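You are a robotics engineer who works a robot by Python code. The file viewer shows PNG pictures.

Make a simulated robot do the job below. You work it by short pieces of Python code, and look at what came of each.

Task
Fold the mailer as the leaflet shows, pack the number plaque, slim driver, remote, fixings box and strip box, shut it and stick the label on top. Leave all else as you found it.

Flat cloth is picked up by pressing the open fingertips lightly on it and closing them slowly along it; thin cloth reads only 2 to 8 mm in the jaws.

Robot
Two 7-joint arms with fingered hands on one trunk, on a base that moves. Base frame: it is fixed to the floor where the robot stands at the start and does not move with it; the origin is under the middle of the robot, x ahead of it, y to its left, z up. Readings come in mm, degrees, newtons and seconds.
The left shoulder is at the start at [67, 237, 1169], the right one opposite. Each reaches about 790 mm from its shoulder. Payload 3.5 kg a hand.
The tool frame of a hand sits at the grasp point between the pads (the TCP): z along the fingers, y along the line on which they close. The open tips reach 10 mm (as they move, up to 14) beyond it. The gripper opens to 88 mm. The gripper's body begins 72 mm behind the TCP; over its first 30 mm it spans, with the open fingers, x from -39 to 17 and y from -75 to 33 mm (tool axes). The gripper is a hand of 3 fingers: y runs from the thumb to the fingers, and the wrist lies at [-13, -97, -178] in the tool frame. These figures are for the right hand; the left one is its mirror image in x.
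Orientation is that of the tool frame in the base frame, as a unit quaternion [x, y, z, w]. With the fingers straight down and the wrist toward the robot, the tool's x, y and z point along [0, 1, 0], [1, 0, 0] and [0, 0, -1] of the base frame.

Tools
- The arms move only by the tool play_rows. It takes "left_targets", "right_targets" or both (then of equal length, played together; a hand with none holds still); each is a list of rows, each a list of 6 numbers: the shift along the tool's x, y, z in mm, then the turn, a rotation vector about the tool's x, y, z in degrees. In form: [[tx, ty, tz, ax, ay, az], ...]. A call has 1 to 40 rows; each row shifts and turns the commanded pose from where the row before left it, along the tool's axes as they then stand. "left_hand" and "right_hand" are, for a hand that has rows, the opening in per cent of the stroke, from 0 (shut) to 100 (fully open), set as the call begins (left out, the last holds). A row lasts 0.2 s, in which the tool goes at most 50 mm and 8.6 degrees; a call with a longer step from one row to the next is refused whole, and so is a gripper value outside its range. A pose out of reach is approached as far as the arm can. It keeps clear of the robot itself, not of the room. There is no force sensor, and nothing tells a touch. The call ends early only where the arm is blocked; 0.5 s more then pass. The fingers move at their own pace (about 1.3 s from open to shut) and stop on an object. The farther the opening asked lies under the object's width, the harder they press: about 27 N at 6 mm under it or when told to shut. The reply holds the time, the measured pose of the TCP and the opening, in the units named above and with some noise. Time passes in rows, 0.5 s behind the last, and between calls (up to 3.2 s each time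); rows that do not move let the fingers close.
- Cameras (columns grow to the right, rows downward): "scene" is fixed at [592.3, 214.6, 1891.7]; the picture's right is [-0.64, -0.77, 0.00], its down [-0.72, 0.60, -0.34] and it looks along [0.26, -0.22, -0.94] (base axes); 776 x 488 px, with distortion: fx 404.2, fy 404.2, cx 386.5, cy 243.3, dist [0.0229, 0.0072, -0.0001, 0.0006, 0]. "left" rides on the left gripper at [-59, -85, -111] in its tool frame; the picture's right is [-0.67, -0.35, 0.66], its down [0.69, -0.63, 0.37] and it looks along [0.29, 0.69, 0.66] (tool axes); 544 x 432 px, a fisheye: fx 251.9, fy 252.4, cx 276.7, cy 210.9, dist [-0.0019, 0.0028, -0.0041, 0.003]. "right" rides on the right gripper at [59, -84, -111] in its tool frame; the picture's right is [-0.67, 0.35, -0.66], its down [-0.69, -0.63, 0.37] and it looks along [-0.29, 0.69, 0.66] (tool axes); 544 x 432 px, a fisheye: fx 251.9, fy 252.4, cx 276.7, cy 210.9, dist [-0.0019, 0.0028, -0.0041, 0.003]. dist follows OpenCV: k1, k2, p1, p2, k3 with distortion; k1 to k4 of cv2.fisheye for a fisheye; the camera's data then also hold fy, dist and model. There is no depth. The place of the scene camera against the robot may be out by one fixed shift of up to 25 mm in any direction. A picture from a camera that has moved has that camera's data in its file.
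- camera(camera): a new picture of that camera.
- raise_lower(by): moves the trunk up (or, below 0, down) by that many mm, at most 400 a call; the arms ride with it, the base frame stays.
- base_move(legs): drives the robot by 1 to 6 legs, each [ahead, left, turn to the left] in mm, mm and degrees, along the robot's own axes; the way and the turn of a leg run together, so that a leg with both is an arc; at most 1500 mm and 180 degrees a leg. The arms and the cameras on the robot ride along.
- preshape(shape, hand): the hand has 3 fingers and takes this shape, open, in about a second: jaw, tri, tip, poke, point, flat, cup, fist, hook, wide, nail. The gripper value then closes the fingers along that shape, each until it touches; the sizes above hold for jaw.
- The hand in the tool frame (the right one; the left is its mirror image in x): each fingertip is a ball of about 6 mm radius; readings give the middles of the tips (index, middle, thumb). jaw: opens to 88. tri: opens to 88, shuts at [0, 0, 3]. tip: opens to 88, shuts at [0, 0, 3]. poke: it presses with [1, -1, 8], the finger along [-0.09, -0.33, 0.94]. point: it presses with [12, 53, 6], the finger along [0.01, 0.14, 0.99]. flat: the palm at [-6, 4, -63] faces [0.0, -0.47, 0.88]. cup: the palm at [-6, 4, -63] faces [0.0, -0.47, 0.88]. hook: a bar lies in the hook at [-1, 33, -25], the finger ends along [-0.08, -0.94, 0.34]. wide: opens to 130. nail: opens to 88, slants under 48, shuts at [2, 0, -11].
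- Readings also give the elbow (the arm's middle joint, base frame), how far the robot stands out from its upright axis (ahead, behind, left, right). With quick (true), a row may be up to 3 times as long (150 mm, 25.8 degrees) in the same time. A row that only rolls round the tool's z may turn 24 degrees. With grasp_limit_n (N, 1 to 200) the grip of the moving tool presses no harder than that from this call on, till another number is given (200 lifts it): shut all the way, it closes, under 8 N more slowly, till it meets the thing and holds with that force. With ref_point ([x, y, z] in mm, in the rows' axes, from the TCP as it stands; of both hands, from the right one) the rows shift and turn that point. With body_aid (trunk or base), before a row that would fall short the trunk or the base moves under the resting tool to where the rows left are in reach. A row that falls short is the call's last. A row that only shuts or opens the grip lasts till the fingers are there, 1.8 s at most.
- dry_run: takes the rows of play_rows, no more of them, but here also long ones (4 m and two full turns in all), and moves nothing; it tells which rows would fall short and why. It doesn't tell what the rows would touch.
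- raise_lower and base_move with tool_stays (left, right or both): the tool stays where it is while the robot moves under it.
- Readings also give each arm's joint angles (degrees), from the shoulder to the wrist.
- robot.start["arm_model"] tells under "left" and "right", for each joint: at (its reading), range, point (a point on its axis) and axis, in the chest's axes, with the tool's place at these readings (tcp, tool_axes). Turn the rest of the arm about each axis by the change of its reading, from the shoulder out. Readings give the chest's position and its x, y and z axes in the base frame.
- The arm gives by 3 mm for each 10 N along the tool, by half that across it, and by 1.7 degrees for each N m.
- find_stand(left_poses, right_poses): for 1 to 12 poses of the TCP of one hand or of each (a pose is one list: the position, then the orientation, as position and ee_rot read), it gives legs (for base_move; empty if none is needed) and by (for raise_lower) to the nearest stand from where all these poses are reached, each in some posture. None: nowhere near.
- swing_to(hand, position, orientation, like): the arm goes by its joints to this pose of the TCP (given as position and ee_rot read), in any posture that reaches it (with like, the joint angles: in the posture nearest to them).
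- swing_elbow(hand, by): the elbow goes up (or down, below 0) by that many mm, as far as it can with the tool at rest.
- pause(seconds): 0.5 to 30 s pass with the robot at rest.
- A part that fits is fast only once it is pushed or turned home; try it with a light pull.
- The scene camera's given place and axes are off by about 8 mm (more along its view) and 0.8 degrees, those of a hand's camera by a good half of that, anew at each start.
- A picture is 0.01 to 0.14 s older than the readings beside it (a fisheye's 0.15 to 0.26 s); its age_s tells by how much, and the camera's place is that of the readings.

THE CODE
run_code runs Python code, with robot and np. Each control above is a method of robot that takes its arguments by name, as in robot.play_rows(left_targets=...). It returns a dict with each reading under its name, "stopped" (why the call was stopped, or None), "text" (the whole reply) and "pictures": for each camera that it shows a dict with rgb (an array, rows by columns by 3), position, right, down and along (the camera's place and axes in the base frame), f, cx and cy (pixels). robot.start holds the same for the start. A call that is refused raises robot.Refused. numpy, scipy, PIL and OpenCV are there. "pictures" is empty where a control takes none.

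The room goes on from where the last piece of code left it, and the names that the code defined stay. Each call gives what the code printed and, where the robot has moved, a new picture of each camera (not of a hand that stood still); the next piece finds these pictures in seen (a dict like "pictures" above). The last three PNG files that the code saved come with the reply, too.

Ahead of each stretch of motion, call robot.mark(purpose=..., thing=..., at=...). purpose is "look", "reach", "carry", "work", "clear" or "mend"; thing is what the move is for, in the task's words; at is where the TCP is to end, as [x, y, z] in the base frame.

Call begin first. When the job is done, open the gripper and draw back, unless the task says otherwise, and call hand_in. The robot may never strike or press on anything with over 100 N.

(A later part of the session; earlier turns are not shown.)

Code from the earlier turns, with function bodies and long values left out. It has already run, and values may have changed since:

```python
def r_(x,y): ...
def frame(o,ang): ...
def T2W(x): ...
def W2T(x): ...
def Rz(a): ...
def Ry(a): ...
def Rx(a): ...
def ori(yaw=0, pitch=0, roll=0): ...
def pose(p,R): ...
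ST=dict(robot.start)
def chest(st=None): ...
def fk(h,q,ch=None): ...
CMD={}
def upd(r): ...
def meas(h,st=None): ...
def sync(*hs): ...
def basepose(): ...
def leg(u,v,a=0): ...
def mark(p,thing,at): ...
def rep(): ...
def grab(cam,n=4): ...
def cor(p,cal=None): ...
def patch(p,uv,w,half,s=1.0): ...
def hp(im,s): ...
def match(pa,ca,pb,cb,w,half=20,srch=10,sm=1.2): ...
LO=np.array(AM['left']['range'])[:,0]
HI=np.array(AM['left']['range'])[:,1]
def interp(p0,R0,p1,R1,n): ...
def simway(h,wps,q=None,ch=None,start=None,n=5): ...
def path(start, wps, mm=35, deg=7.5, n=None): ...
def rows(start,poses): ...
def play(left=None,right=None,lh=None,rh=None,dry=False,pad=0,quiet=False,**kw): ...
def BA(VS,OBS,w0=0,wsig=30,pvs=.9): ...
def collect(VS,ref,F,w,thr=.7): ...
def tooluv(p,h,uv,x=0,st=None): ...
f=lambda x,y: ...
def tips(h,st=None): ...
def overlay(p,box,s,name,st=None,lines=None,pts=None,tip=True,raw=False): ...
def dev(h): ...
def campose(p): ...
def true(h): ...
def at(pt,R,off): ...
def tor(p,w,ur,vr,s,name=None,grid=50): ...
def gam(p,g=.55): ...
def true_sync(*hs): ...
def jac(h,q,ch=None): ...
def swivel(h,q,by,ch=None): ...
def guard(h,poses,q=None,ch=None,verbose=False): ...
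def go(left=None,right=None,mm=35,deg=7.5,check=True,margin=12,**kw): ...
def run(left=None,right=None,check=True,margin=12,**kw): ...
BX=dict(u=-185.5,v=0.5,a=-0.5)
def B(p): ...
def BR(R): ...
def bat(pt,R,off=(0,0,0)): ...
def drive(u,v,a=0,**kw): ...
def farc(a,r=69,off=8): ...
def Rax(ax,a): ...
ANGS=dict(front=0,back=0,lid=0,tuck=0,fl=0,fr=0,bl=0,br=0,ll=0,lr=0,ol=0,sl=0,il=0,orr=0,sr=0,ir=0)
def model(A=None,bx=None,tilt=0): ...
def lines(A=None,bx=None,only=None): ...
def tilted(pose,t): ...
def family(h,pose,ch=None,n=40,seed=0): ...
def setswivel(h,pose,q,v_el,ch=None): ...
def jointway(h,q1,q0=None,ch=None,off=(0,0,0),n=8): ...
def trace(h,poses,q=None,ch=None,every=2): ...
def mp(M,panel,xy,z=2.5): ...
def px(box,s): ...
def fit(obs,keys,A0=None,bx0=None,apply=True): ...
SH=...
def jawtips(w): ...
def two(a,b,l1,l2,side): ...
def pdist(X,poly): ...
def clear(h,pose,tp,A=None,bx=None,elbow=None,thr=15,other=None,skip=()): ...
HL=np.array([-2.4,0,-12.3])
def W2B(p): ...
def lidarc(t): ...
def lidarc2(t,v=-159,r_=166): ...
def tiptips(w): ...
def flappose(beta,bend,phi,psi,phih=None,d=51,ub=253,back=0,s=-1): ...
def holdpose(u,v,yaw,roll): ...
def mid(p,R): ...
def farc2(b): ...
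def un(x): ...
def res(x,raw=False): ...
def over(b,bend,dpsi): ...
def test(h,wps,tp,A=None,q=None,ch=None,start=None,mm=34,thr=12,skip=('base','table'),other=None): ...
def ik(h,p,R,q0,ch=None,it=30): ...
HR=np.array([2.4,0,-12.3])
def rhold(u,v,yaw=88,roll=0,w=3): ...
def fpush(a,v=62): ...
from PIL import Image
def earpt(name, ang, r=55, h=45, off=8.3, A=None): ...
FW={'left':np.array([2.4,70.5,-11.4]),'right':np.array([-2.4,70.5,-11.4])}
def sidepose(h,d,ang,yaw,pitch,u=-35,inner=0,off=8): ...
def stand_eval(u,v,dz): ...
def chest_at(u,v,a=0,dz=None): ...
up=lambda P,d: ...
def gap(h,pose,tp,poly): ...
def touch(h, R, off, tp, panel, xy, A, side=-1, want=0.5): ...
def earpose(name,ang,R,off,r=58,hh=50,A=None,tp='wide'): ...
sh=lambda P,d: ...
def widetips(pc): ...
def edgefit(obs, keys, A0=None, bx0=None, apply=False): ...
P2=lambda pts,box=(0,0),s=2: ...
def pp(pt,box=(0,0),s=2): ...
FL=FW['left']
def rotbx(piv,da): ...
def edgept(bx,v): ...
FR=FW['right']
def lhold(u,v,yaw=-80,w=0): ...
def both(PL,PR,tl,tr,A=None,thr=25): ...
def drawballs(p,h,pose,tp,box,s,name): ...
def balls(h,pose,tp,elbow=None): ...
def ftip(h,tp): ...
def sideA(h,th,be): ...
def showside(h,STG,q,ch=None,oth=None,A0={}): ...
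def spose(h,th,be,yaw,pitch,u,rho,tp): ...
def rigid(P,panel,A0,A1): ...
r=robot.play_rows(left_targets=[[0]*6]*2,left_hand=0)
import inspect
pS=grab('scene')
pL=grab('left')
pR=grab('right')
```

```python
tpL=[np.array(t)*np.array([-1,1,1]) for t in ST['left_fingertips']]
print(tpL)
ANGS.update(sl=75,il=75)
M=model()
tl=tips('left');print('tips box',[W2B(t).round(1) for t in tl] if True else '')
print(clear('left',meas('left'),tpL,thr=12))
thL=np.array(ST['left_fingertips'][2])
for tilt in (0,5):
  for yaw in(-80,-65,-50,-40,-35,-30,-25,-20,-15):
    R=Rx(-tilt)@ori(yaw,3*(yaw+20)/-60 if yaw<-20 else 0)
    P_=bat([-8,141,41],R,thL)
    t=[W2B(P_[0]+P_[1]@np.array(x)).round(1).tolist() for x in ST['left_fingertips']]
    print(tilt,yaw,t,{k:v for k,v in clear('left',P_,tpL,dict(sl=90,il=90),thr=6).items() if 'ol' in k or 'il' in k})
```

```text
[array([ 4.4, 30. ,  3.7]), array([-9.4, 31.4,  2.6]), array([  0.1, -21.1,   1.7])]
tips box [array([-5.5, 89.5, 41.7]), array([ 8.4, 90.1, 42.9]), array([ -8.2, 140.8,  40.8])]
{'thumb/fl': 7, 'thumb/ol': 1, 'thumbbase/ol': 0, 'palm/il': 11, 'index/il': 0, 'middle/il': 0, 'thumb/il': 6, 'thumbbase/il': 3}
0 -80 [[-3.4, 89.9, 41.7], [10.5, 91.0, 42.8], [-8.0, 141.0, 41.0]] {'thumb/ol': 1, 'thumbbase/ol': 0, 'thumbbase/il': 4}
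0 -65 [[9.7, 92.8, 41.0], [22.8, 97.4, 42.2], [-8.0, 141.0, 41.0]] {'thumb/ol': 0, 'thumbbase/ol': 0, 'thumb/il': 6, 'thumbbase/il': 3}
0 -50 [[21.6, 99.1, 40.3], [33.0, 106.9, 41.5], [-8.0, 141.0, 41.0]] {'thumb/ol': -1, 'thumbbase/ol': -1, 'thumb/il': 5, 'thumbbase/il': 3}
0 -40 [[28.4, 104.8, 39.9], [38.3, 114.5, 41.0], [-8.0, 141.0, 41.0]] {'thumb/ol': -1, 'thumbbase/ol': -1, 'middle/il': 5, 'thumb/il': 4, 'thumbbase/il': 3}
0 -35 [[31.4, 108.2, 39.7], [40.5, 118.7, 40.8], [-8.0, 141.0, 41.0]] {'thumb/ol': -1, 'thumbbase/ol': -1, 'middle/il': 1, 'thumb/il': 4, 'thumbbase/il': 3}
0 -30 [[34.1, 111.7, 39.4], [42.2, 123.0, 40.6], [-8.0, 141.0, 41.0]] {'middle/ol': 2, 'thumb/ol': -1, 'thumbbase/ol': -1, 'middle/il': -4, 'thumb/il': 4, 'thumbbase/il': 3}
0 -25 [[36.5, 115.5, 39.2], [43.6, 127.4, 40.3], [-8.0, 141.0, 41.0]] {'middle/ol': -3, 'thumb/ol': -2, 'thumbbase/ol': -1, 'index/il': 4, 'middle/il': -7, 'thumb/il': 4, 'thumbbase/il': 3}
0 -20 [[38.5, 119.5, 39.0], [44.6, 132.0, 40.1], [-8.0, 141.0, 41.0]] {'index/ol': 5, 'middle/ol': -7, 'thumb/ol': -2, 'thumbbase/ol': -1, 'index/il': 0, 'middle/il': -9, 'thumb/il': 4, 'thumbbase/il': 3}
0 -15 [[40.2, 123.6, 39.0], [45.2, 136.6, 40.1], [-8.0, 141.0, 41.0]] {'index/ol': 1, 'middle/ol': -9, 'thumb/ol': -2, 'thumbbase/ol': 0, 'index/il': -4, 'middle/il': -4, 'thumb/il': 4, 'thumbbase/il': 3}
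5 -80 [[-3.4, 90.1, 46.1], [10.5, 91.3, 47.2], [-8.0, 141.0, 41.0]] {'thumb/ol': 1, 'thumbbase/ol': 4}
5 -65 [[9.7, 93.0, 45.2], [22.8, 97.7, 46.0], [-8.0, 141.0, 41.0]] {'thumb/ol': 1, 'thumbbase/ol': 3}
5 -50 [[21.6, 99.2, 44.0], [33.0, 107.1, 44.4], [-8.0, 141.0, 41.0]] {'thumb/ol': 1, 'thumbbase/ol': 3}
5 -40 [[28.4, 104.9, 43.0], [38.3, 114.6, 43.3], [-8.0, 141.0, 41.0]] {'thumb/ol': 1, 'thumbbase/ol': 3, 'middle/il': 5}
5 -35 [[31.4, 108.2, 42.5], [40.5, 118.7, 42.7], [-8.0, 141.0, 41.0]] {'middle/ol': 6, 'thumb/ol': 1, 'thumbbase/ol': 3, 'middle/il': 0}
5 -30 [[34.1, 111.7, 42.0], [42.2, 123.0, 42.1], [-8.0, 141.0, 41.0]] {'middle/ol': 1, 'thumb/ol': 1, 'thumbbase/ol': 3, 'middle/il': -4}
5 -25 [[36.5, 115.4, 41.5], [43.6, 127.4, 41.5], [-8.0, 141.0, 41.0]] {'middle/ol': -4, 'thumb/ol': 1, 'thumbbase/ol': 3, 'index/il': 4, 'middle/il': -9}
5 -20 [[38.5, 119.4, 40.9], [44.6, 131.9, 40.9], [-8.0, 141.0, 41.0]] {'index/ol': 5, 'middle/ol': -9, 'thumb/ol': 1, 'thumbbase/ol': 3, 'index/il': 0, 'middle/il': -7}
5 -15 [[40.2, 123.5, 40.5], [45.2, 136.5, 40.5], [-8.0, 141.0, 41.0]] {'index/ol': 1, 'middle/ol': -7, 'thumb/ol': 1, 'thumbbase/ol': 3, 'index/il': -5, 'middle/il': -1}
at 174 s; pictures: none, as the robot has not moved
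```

```python
thB=W2B(CMD['left'][0]+CMD['left'][1]@thL);print(thB)
def wedge(yaw,tilt,dv=0,dw=0): return bat(thB+[0,dv,dw],Rx(-tilt)@ori(yaw,3*(yaw+20)/-60),thL)
wp=[wedge(-70,.7),wedge(-60,1.4),wedge(-50,2)]
mark('work','left inner side wall of the mailer',wp[-1][0])
go(left=wp,deg=4)
pR=grab('right');pL=grab('left')
Image.fromarray(pL['rgb']).resize((1088,864),Image.LANCZOS).save('l.png')
Image.fromarray(pR['rgb']).crop((200,40,460,240)).resize((1170,900),Image.LANCZOS).save('r.png')
```

```text
[ -9.80516831 140.54958212  39.40453292]
left clear {'block': 725, 'wall': 45, 'table': 271, 'lim': 45} e 0.000 end q [ 26.  23. -26.  82.  67. -67.  -9.] elbow [-482.  317.  225.] wrist [-224.  193.  214.]
dry 9 rows ok
t 176.3 stopped None base [-655.8  -12.2   -0.6] chest z 1253.0
left [-170.9   97.4   45. ]  err [-0.6 -1.9  2.8] rot [-0.6 -0.2 -1.9] w 33.2 wide elbow [-481.  323.  230.] q [ 26.  23. -27.  82.  70. -67. -11.]
    tips [[-6.5, 22.8, 3.0], [5.2, 33.6, 2.6], [8.0, -17.5, 2.4]] -> [[-162.5, 75.1, 43.6], [-146.7, 73.4, 44.4], [-174.9, 116.0, 41.3]]
right [-213.3 -156.7   60.5]  err [2.4 0.1 3.1] rot [ 0.1 -0.2 -0.1] w 0.0 wide elbow [-444. -378.  266.] q [ 35.  31. -34.  75. 105. -89. -34.]
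    tips [[5.3, 4.0, 4.1], [-9.7, 4.5, 1.8], [0.8, -5.6, 3.5]] -> [[-218.8, -152.2, 57.1], [-203.6, -153.0, 57.4], [-215.1, -162.2, 57.1]]
at 176 s; pictures: scene, left, l.png, r.png
```

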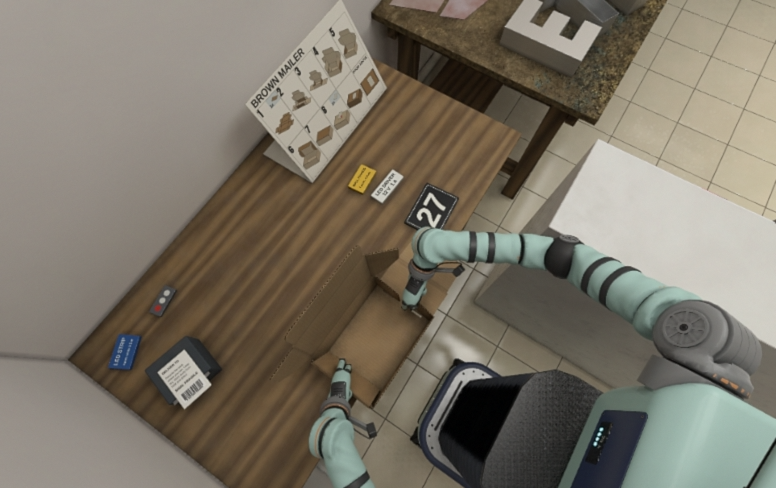

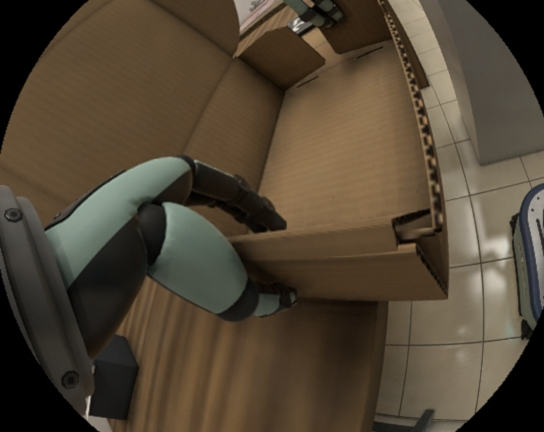

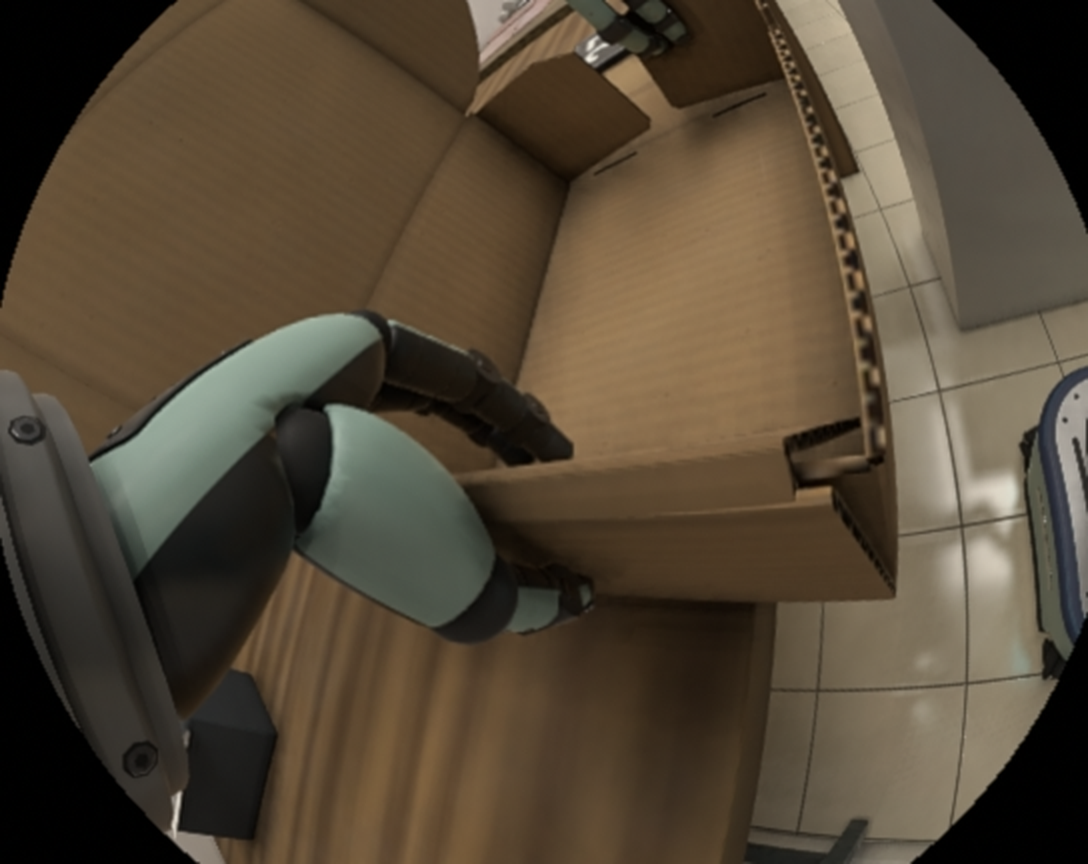

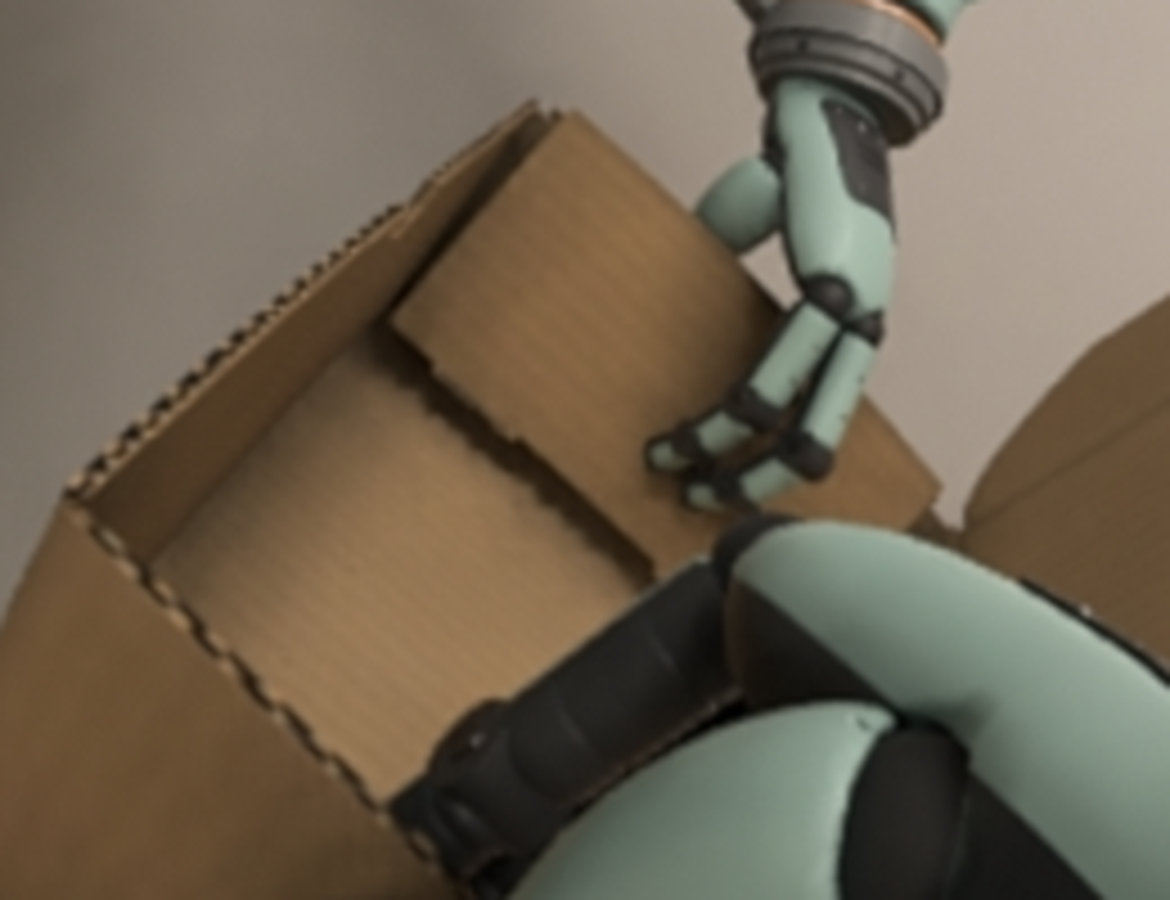

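```python
pL=grab('left',8);pR=grab('right',8)
def zoom(p,box,s,name,g=0.7):
    a=p['rgb'].astype(float)/255;a=a[box[1]:box[3],box[0]:box[2]];a=(a/np.percentile(a,99.5)).clip(0,1)**g
    im=Image.fromarray((a*255).astype('uint8'));im=im.resize((int(im.width*s),int(im.height*s)),Image.BICUBIC);im.save(name);return im
zoom(pL,(350,170,470,310),7,'l.png')
zoom(pR,(270,55,430,190),7,'r.png')
pS=grab('scene',8);zoom(pS,(280,260,450,420),6,'s.png')
```

```text
at 176 s; pictures: l.png, r.png, s.png
```

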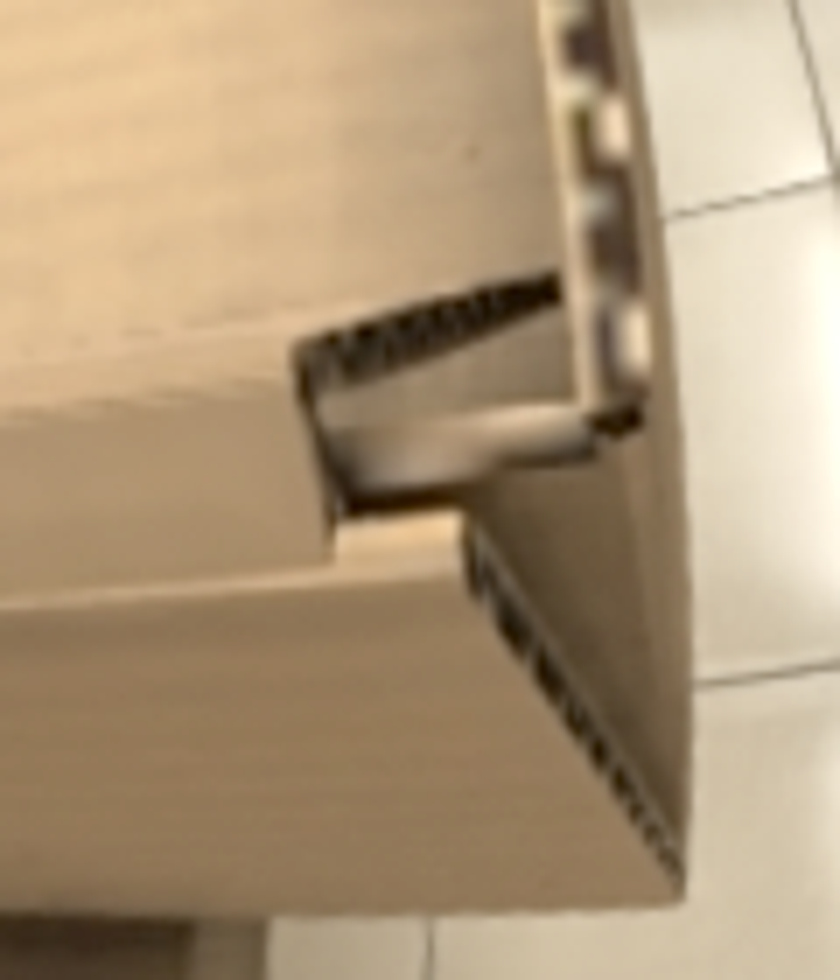

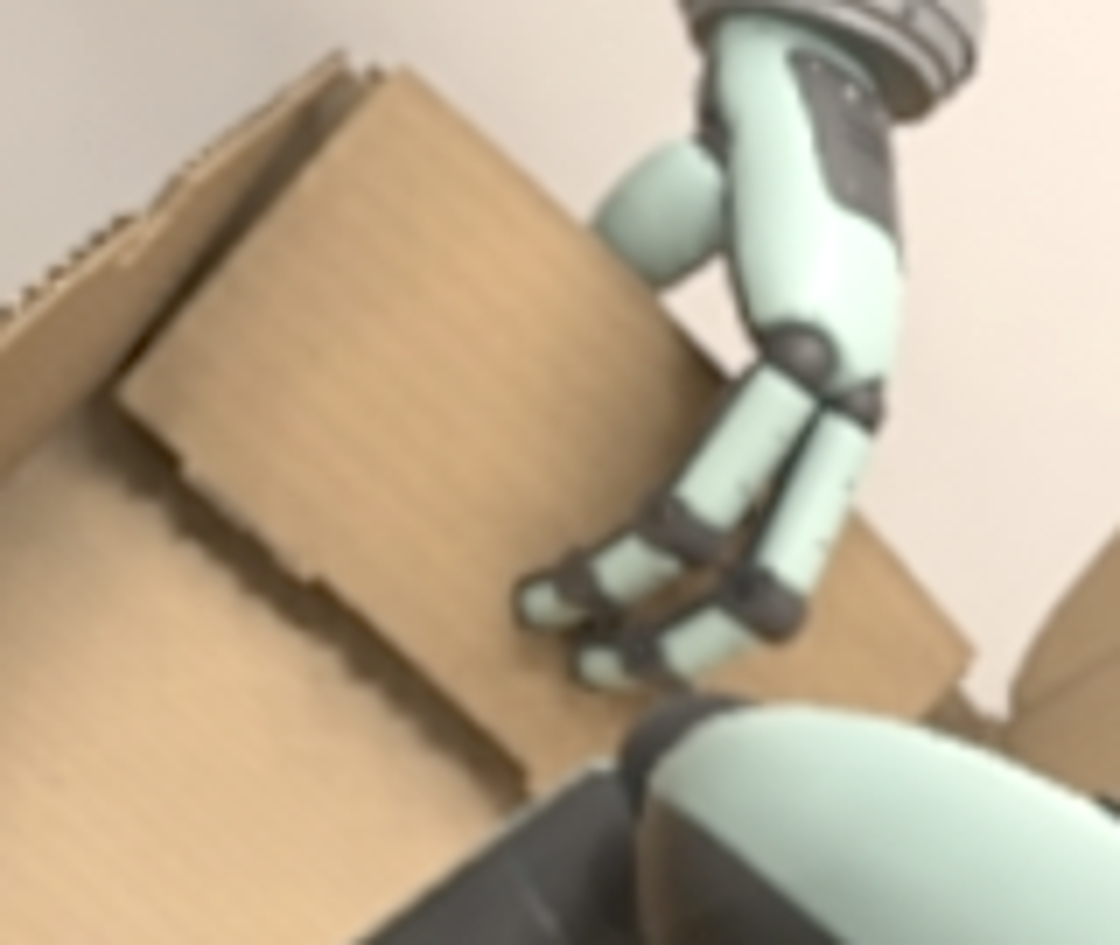

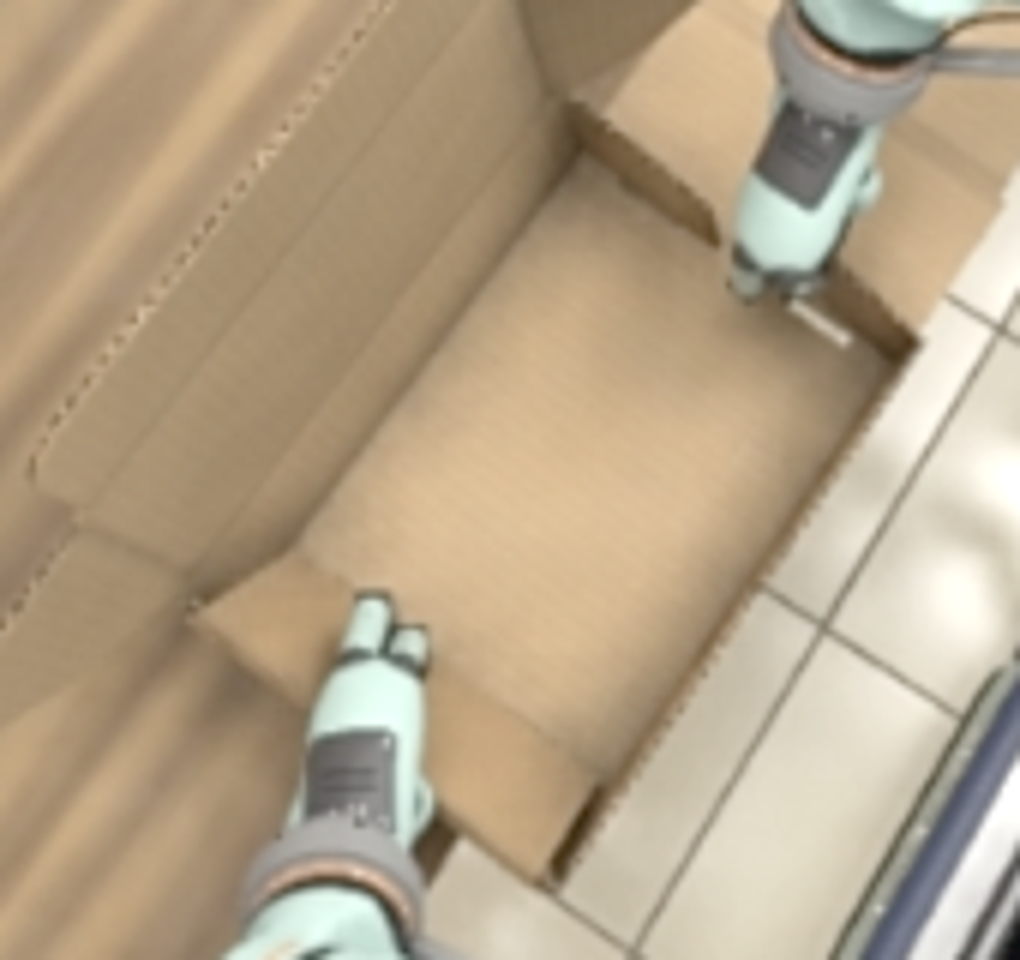

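```python
obs=[(pR,'il',(-81,314),pp((115,385),(270,55),7)),(pR,'il',(-83,228.5),pp((400,65),(270,55),7)),(pR,'il',(83,228.5),pp((972,652),(270,55),7)),
(pS,'il',(81,314),pp((298,548),(280,260),6)),(pS,'il',(-81,314),pp((598,780),(280,260),6)),(pS,'il',(83,228.5),pp((198,615),(280,260),6)),(pS,'il',(-83,228.5),pp((548,875),(280,260),6)),
(pS,'base',(86.5,-129.5),pp((585,150),(280,260),6)),(pL,'ol',(-87,133),pp((683,900),(350,170),7)),(pL,'ol',(-87,221),pp((468,555),(350,170),7)),(pL,'front',(-174,129.5),pp((620,415),(350,170),7))]
A_,b_=fit(obs,['u','v','a','ol','il','front'],A0=dict(sl=78),apply=False)
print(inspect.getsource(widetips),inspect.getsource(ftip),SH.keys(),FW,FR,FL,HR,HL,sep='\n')
for pc in(0,30,55,100): print(pc,np.round(widetips(pc),1).tolist())
print(LO,HI)
```

```text
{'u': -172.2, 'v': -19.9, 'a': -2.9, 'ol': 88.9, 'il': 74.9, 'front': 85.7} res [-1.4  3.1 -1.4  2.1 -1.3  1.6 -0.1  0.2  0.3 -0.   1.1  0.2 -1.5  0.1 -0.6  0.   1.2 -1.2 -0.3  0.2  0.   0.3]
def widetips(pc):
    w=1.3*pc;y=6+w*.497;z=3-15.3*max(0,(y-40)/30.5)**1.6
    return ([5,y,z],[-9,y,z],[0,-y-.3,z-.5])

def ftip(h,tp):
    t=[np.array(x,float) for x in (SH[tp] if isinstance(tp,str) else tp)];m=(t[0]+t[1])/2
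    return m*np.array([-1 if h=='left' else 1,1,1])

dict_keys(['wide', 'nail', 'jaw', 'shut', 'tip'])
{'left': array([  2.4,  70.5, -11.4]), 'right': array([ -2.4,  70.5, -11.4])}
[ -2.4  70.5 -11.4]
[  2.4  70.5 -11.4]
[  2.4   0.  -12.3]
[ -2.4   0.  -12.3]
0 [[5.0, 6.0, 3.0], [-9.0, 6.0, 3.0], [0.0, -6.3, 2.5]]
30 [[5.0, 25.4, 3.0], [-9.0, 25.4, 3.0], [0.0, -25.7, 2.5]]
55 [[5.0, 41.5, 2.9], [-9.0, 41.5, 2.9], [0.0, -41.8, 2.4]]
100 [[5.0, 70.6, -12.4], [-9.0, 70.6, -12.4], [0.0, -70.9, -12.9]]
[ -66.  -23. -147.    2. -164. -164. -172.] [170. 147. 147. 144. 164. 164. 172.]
at 176 s; pictures: none, as the robot has not moved
```

```python
BX.update(u=-174,v=-23,a=-2.5);ANGS.update(ol=89.5,sl=77,il=77,front=86)
tpL=[np.array(t)*np.array([-1,1,1]) for t in ST['left_fingertips']]
OL=balls('left',meas('left'),tpL,W2T(ST['left_elbow']))
print([W2B(t).round(1) for t in tips('left')])
res=[]
Aend=dict(sl=90,il=90,front=84)
for pc in(0,40,70):
  tp=widetips(pc)
  for yaw in(50,65,80,95):
    for pitch in(5,15,25,35):
      for roll in(-15,0,15,30):
        for u in(-45,-30,-15):
          R=ori(yaw,pitch,roll)
          P_=bat([u,116,22],R,ftip('right',tp))
          Bs=balls('right',P_,tp);X=np.array([W2B(b[1]) for b in Bs]);r=np.array([b[2] for b in Bs]);nm=np.array([b[0] for b in Bs])
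          m=(X[:,2]>40)&(X[:,2]<95);lead=(X[X[:,2]<30,1].max()+6.5)-(X[m,1]+r[m]).max()
          if lead<1: continue
          c=clear('right',P_,tp,Aend,thr=40,other=OL,skip=('il','ol','fl','bl','table'))
          k=min(c,key=c.get);res.append((c[k],k,pc,yaw,pitch,roll,u,round(lead,1),min([v for kk,v in c.items() if 'other' in kk]+[40])))
res.sort(reverse=True)
for x in res[:30]: print(x)
```

```text
[array([ 7.2, 98.5, 43.6]), array([23.1, 97.5, 44.4]), array([ -7. , 138.8,  41.3])]
(4, 'thumb/base', 70, 65, 5, 15, -30, np.float64(2.7), 11)
(0, 'middle/other', 70, 65, 5, 30, -30, np.float64(4.4), 0)
(0, 'middle/other', 70, 65, 5, 15, -15, np.float64(2.7), 0)
(-1, 'middle/other', 40, 50, 5, 30, -30, np.float64(1.6), -1)
(-3, 'thumb/front', 70, 50, 5, 15, -15, np.float64(3.3), 1)
(-3, 'thumb/base', 40, 65, 15, 30, -30, np.float64(1.2), -2)
(-3, 'thumb/base', 40, 65, 15, 30, -45, np.float64(1.2), 7)
(-3, 'thumb/base', 40, 50, 15, 30, -30, np.float64(3.6), 2)
(-4, 'thumb/base', 40, 50, 15, 15, -15, np.float64(1.1), 2)
(-4, 'thumb/base', 40, 50, 15, 15, -30, np.float64(1.1), 8)
(-6, 'thumb/base', 70, 95, 15, -15, -30, np.float64(1.9), 15)
(-6, 'thumb/base', 70, 95, 15, -15, -45, np.float64(1.9), 24)
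(-6, 'thumb/base', 70, 80, 15, -15, -15, np.float64(3.0), 10)
(-6, 'thumb/base', 70, 80, 15, -15, -30, np.float64(3.0), 15)
(-6, 'thumb/base', 70, 80, 15, -15, -45, np.float64(3.0), 24)
(-6, 'thumb/base', 70, 65, 15, -15, -15, np.float64(1.4), 9)
(-6, 'thumb/base', 40, 65, 25, 15, -15, np.float64(3.1), 0)
(-7, 'thumb/front', 70, 65, 5, 30, -45, np.float64(4.4), 13)
(-7, 'thumb/front', 70, 65, 5, 15, -45, np.float64(2.7), 12)
(-7, 'thumb/front', 40, 50, 15, 15, -45, np.float64(1.1), 12)
(-7, 'thumb/front', 40, 50, 5, 30, -45, np.float64(1.6), 10)
(-7, 'thumb/base', 70, 95, 15, 0, -15, np.float64(1.9), 3)
(-7, 'thumb/base', 70, 95, 15, 0, -30, np.float64(1.9), 10)
(-7, 'thumb/base', 70, 95, 15, 0, -45, np.float64(1.9), 17)
(-7, 'thumb/base', 70, 80, 15, 30, -30, np.float64(4.4), -4)
(-7, 'thumb/base', 70, 80, 15, 30, -45, np.float64(4.4), 11)
(-7, 'thumb/base', 70, 80, 15, 15, -15, np.float64(4.5), -4)
(-7, 'thumb/base', 70, 80, 15, 15, -30, np.float64(4.5), 10)
(-7, 'thumb/base', 70, 80, 15, 15, -45, np.float64(4.5), 14)
(-7, 'thumb/base', 70, 80, 15, 0, -15, np.float64(4.4), 8)
at 176 s; pictures: none, as the robot has not moved
```

```python
tp=widetips(85);FP=ftip('right',tp);print(np.round(tp,1))
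def rpush(v,w,u=-32,yaw=78,pitch=3,roll=6): return bat([u,v,w],ori(yaw,pitch,roll),FP)
for a in [dict(),dict(roll=0),dict(roll=10),dict(yaw=85),dict(yaw=70),dict(u=-26)]:
    print(a,clear('right',rpush(117,21,**a),tp,Aend,thr=25,other=OL,skip=('ol','fl','bl','table')))
c=CMD['right'];print(W2B(c[0]))
w1=(c[0]+[0,0,22],c[1]);w2=bat([-36,-100,118],ori(86,2,1));w3=bat([-34,-45,112],ori(82,3,4));w4=rpush(62,52);w5=rpush(80,31)
test('right',[w1,w2,w3,w4,w5],tp,other=OL,thr=15,skip=('table',))
print([ (W2B(x[0]).round()) for x in (w4,w5)])
```

```text
[[  5.   60.9  -5.4]
 [ -9.   60.9  -5.4]
 [  0.  -61.2  -5.9]]
{} {'index/base': 12, 'middle/base': 10, 'thumb/base': 5, 'thumb/front': 20, 'index/il': 1, 'middle/il': 3, 'index/other': 19, 'middle/other': 8}
{'roll': 0} {'index/base': 11, 'middle/base': 11, 'thumb/base': 5, 'thumb/front': 20, 'index/il': 1, 'middle/il': 2, 'index/other': 21, 'middle/other': 9}
{'roll': 10} {'index/base': 12, 'middle/base': 10, 'thumb/base': 5, 'thumb/front': 20, 'index/il': 1, 'middle/il': 4, 'palm/other': 23, 'index/other': 18, 'middle/other': 8}
{'yaw': 85} {'index/base': 12, 'middle/base': 10, 'thumb/base': 5, 'index/il': 2, 'middle/il': 2, 'palm/other': 21, 'index/other': 19, 'middle/other': 7}
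{'yaw': 70} {'index/base': 12, 'middle/base': 10, 'thumb/base': 5, 'thumb/front': 4, 'thumbbase/front': 19, 'index/il': 0, 'middle/il': 5, 'index/other': 18, 'middle/other': 10}
{'u': -26} {'index/base': 12, 'middle/base': 10, 'thumb/base': 5, 'index/il': 1, 'middle/il': 3, 'palm/other': 21, 'index/other': 15, 'middle/other': 8}
[ -35.91409146 -135.43581163   57.35942324]
8 rows {'index/il': 7, 'middle/il': 9}
right clear {'block': 84, 'wall': 483, 'table': 263, 'lim': 35} e 0.000 end q [ 36.  12. -40.  67.  81. -69. -26.] elbow [-445. -278.  238.] wrist [-216. -110.  193.]
[array([-47.,   3.,  44.]), array([-47.,  21.,  23.])]
at 176 s; pictures: none, as the robot has not moved
```

```python
def rpush(v,w,u=-33,yaw=82,pitch=3,roll=4): return bat([u,v,w],ori(yaw,pitch,roll),FP)
w4=rpush(64,54);w5=rpush(81,31)
mark('reach','left inner side wall of the mailer',w5[0])
P_=[c,c]+path(c,[w1+(14,),w2,w3,w4,w5+(22,)],mm=36)
run(right=P_,rh=85)
pR=grab('right');pL=grab('left')
Image.fromarray(pL['rgb']).resize((1088,864),Image.LANCZOS).save('l.png')
Image.fromarray(pR['rgb']).resize((1088,864),Image.LANCZOS).save('r.png')
```

```text
right clear {'block': 84, 'wall': 481, 'table': 262, 'lim': 34} e 0.000 end q [ 37.  12. -40.  66.  83. -70. -30.] elbow [-441. -275.  241.] wrist [-211. -109.  194.]
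dry 11 rows ok
t 180.6 stopped None base [-655.8  -12.2   -0.6] chest z 1253.6
left [-170.   102.5   44.3]  err [0.4 3.3 2.1] rot [-0.  -0.2  0.3] w 25.8 wide elbow [-484.  320.  226.] q [ 26.  23. -26.  83.  67. -67.  -8.]
    tips [[-5.4, 18.5, 3.3], [10.3, 24.2, 3.6], [3.7, -14.8, 2.0]] -> [[-162.5, 84.6, 42.1], [-146.7, 90.0, 41.8], [-176.3, 116.3, 41.4]]
right [-215.6   -1.2   26.1]  err [ 1.2 -1.5  3.5] rot [ 0.9 -0.5 -0.6] w 109.9 wide elbow [-440. -278.  239.] q [ 36.  13. -40.  68.  82. -69. -30.]
    tips [[1.3, 56.9, -3.0], [-9.8, 60.8, -3.0], [-0.3, -61.5, -5.5]] -> [[-205.8, 54.5, 33.1], [-194.2, 56.2, 32.7], [-226.8, -61.9, 27.2]]
at 181 s; pictures: scene, right, left, l.png, r.png
```

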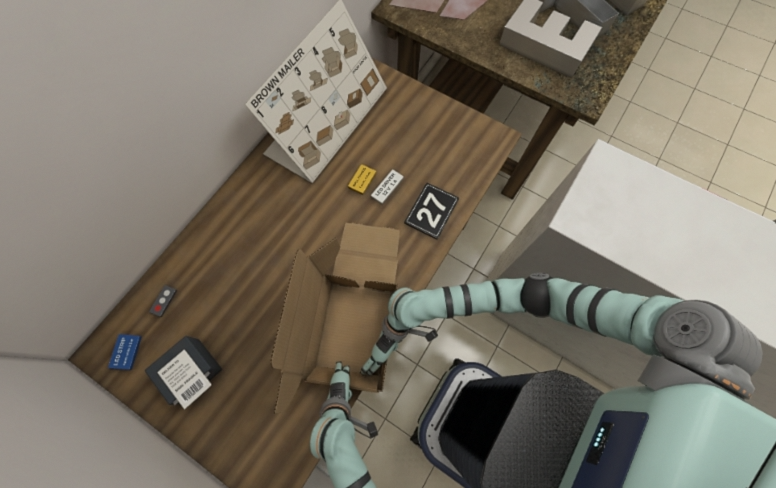

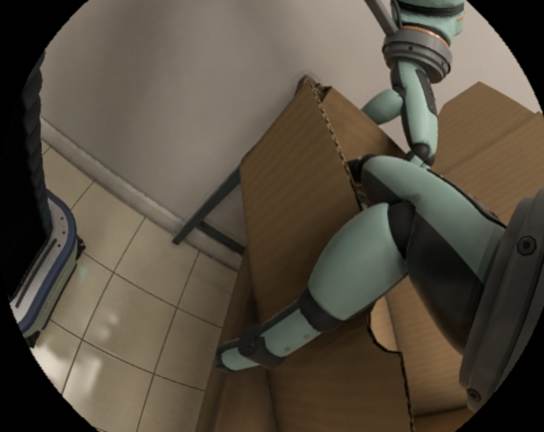

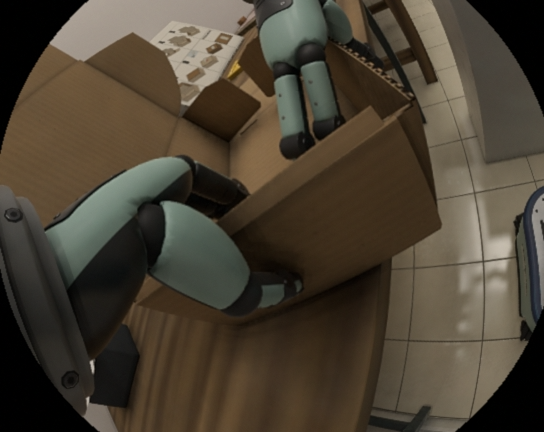

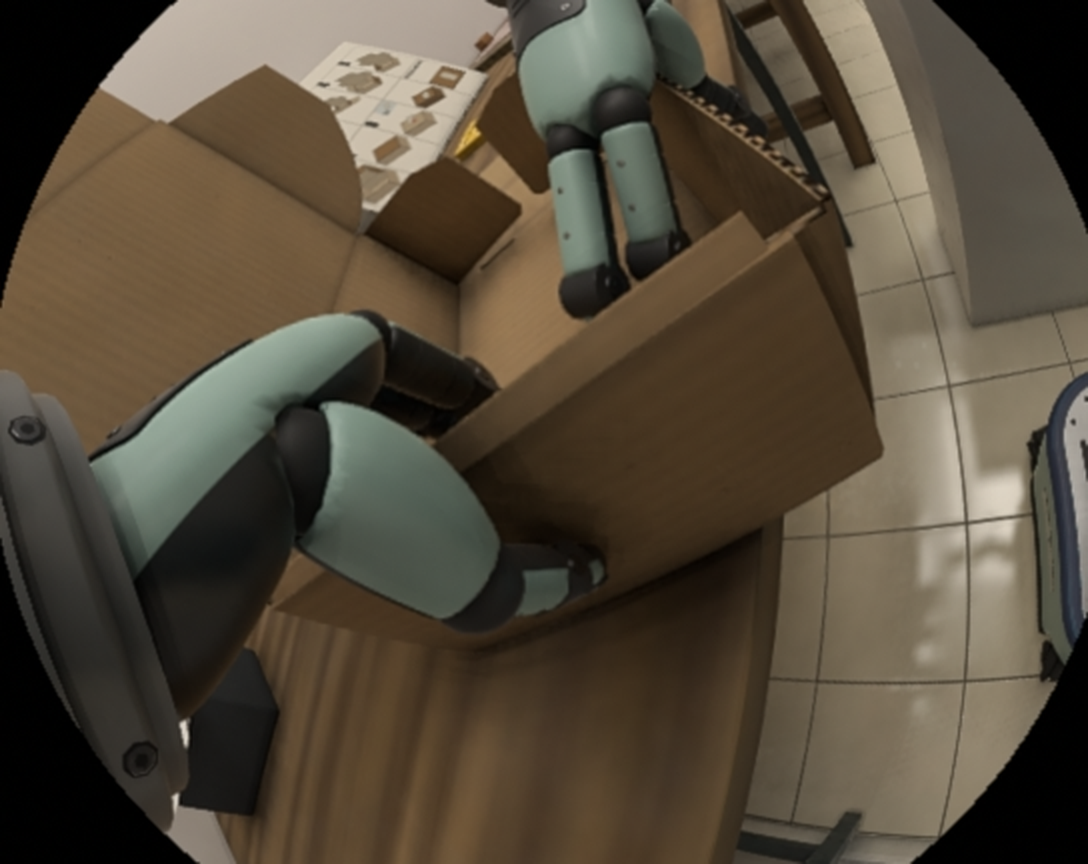

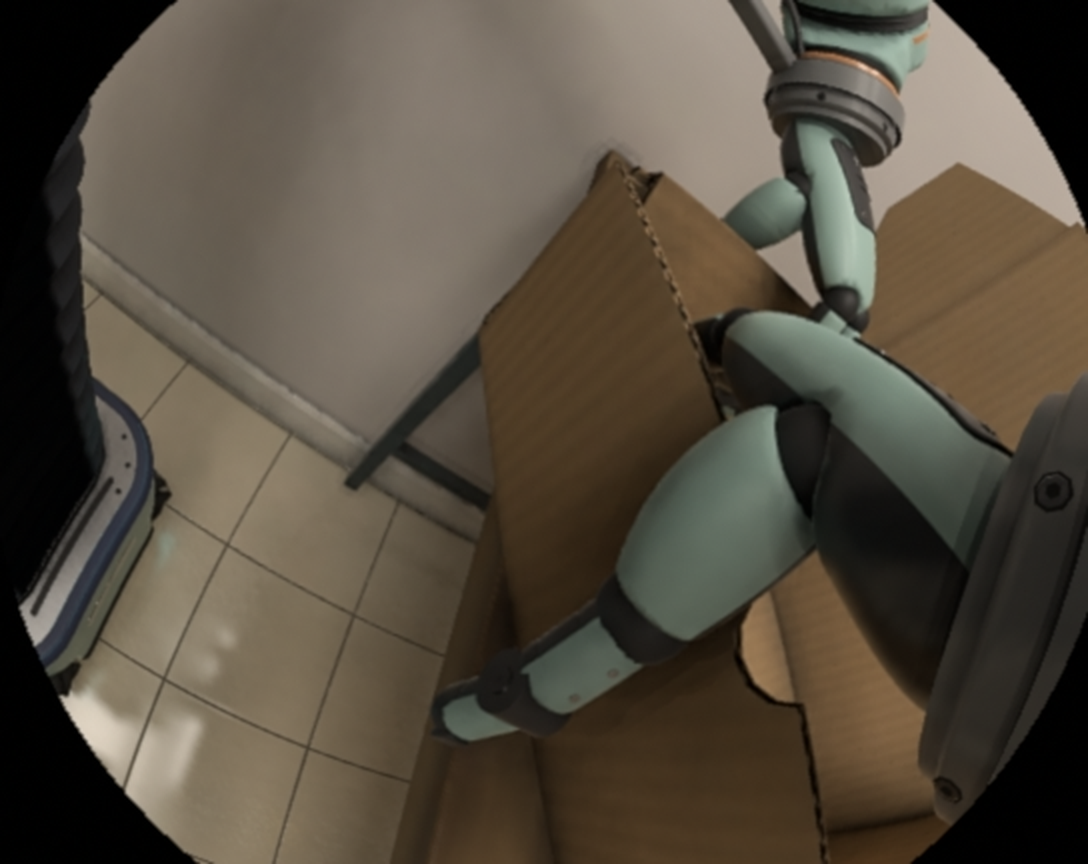

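```python
pS=grab('scene',8);pL=grab('left',8);pR=grab('right',8)
zoom(pS,(260,210,450,430),5,'s.png')
zoom(pL,(180,20,460,330),3.4,'l.png')
zoom(pR,(200,40,460,432),2.6,'r.png')
```

```text
at 181 s; pictures: s.png, l.png, r.png
```

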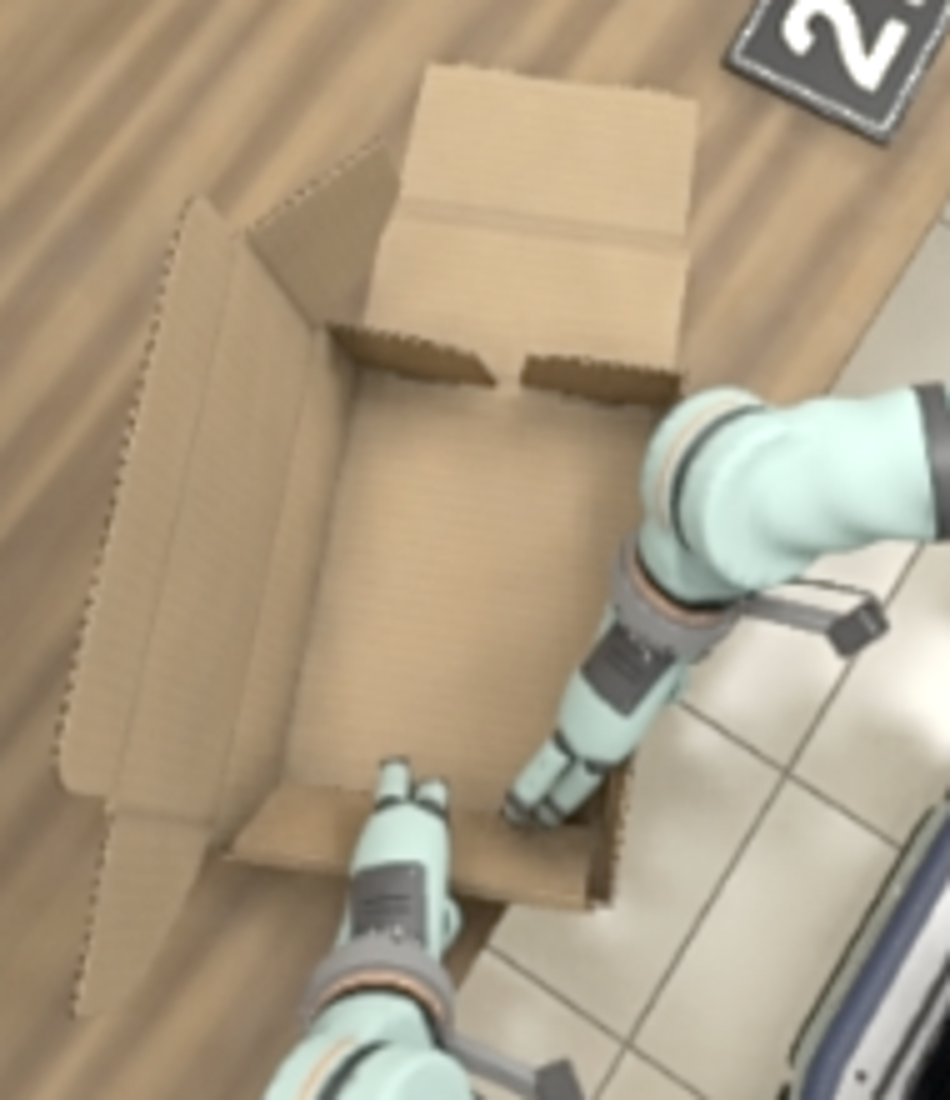

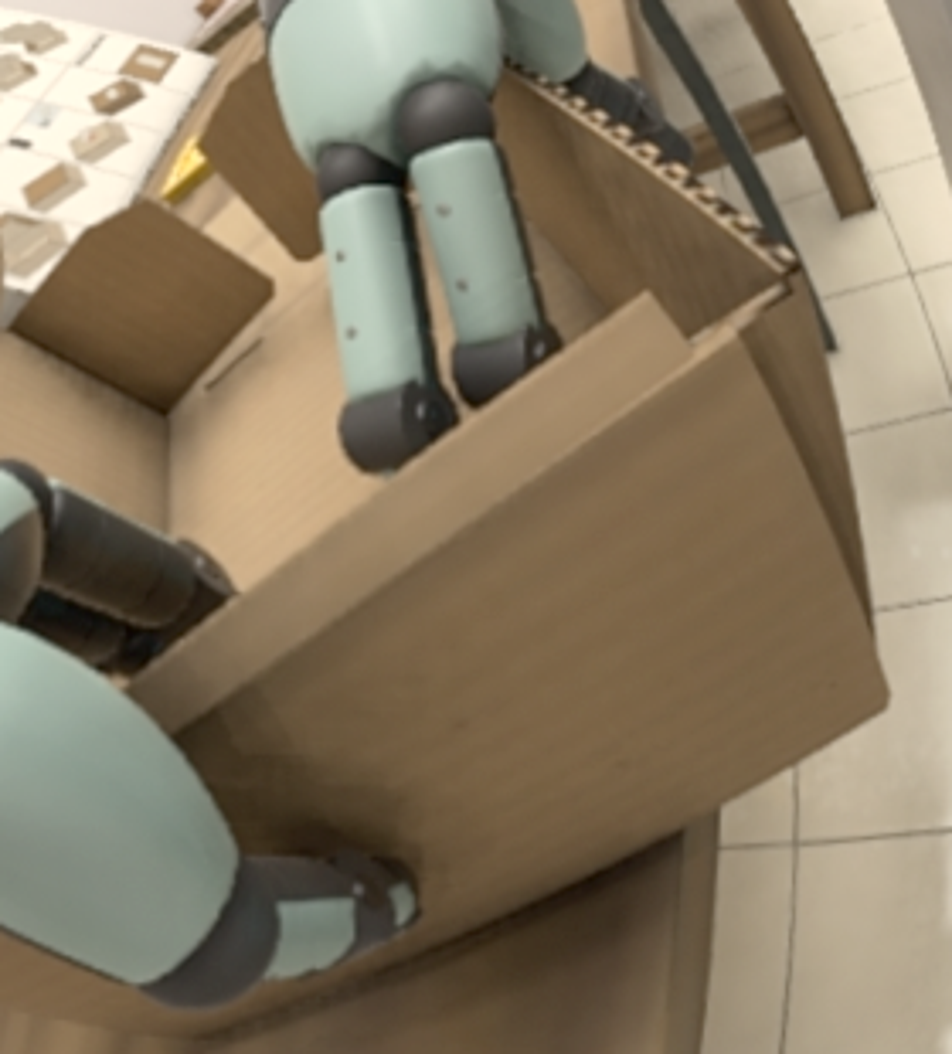

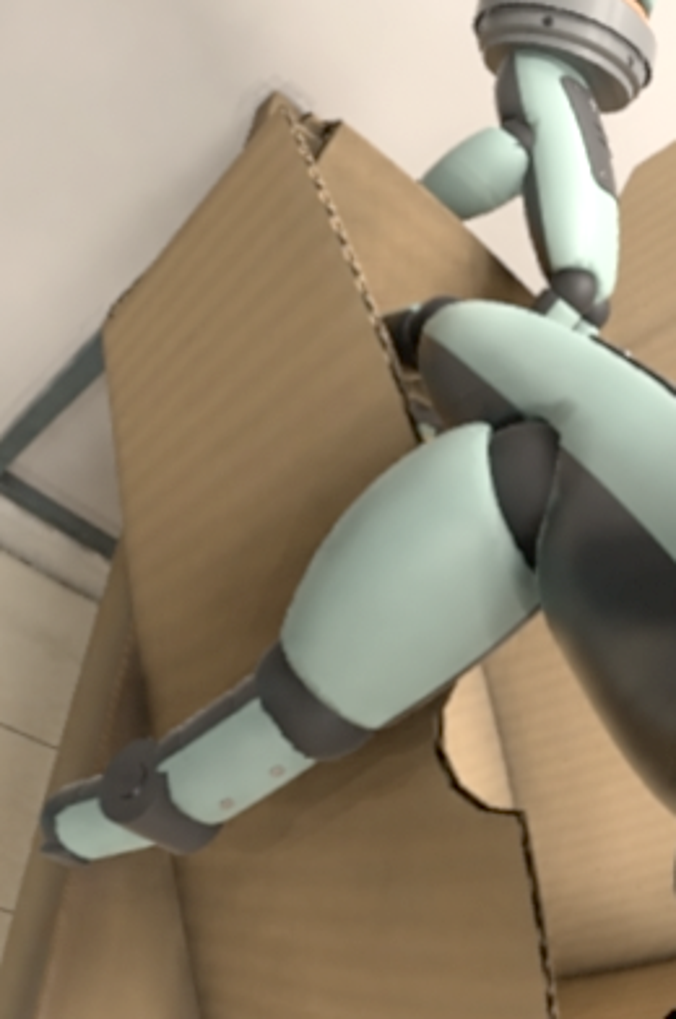

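```python
s_=lambda x:pp(x,(260,210),5);l_=lambda x:pp(x,(180,20),3.4);r_=lambda x:pp(x,(200,40),2.6)
obs=[(pS,'ir',(81,-314),s_((428,68))),(pS,'ir',(-81,-314),s_((697,102))),(pS,'base',(86.5,-129.5),s_((357,368))),(pS,'il',(81,314),s_((283,783))),(pS,'il',(83,228.5),s_((228,855))),(pS,'il',(-83,228.5),s_((585,902))),
(pS,'lid',(343.5,122),s_((110,810))),(pS,'lid',(343.5,-122),s_((246,234))),(pS,'back',(174.5,-129.5),s_((328,326))),
(pL,'ol',(-87,133),l_((888,700))),(pL,'ol',(-87,221),l_((738,330))),(pL,'il',(-83,228.5),l_((648,292))),(pL,'front',(-174,129.5),l_((797,270))),(pL,'base',(86.5,-129.5),l_((168,413))),
(pR,'front',(-174,129.5),r_((283,108))),(pR,'front',(-86.5,129.5),r_((107,325))),(pR,'front',(-174,-11),r_((522,812))),(pR,'il',(-83,228.5),r_((341,122)))]
A_,b_=fit(obs,['u','v','a','ol','il','front','back','lid'],A0=dict(sl=82,il=82),bx0=dict(u=-120,v=-10,a=25),apply=True)
for h in('left','right'): print(h,[W2B(t).round(1) for t in tips(h)])
tpL=[np.array(t)*np.array([-1,1,1]) for t in ST['left_fingertips']];tpR=[np.array(t) for t in ST['right_fingertips']]
print(clear('left',meas('left'),tpL,thr=10));print(clear('right',meas('right'),tpR,thr=10))
overlay(pL,(150,0,470,340),3,'l.png',lines=[v for k,v in model().items() if k[0]!='T'])
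overlay(pR,(200,40,460,432),2.6,'r.png',lines=[v for k,v in model().items() if k[0]!='T'])
```

```text
{'u': -114.8, 'v': -9.1, 'a': 24.3, 'ol': 90.6, 'il': 77.5, 'front': 82.6, 'back': 86.5, 'lid': -0.7} res [-0.2 -1.   0.5 -0.6  0.4 -0.7  0.5  0.2  2.5 -3.1  0.2 -2.   0.7  0.6 -1.   0.1  0.1 -0.7  2.   0.9 -1.1  0.1  6.7  8.2  4.2  1.   1.2  2.1  0.9  0.3 -0.3
  3.5  2.7  5.  -2.1  8. ]
left [array([ -4.9, 105. ,  42.1]), array([ 11.8, 103.4,  41.8]), array([ -4.4, 139.5,  41.4])]
right [array([-56.7,  95.4,  33.1]), array([-45.4,  92.2,  32.7]), array([-123.8,   -2. ,   27.2])]
{'thumb/fl': 6, 'thumb/ol': 0, 'thumbbase/ol': 4, 'index/il': -5, 'middle/il': -3, 'thumbbase/il': 7}
{'palm/front': 2, 'index/front': 9, 'thumb/front': -5, 'thumbbase/front': -11, 'index/il': 1, 'middle/il': 4}
at 181 s; pictures: l.png, r.png
```

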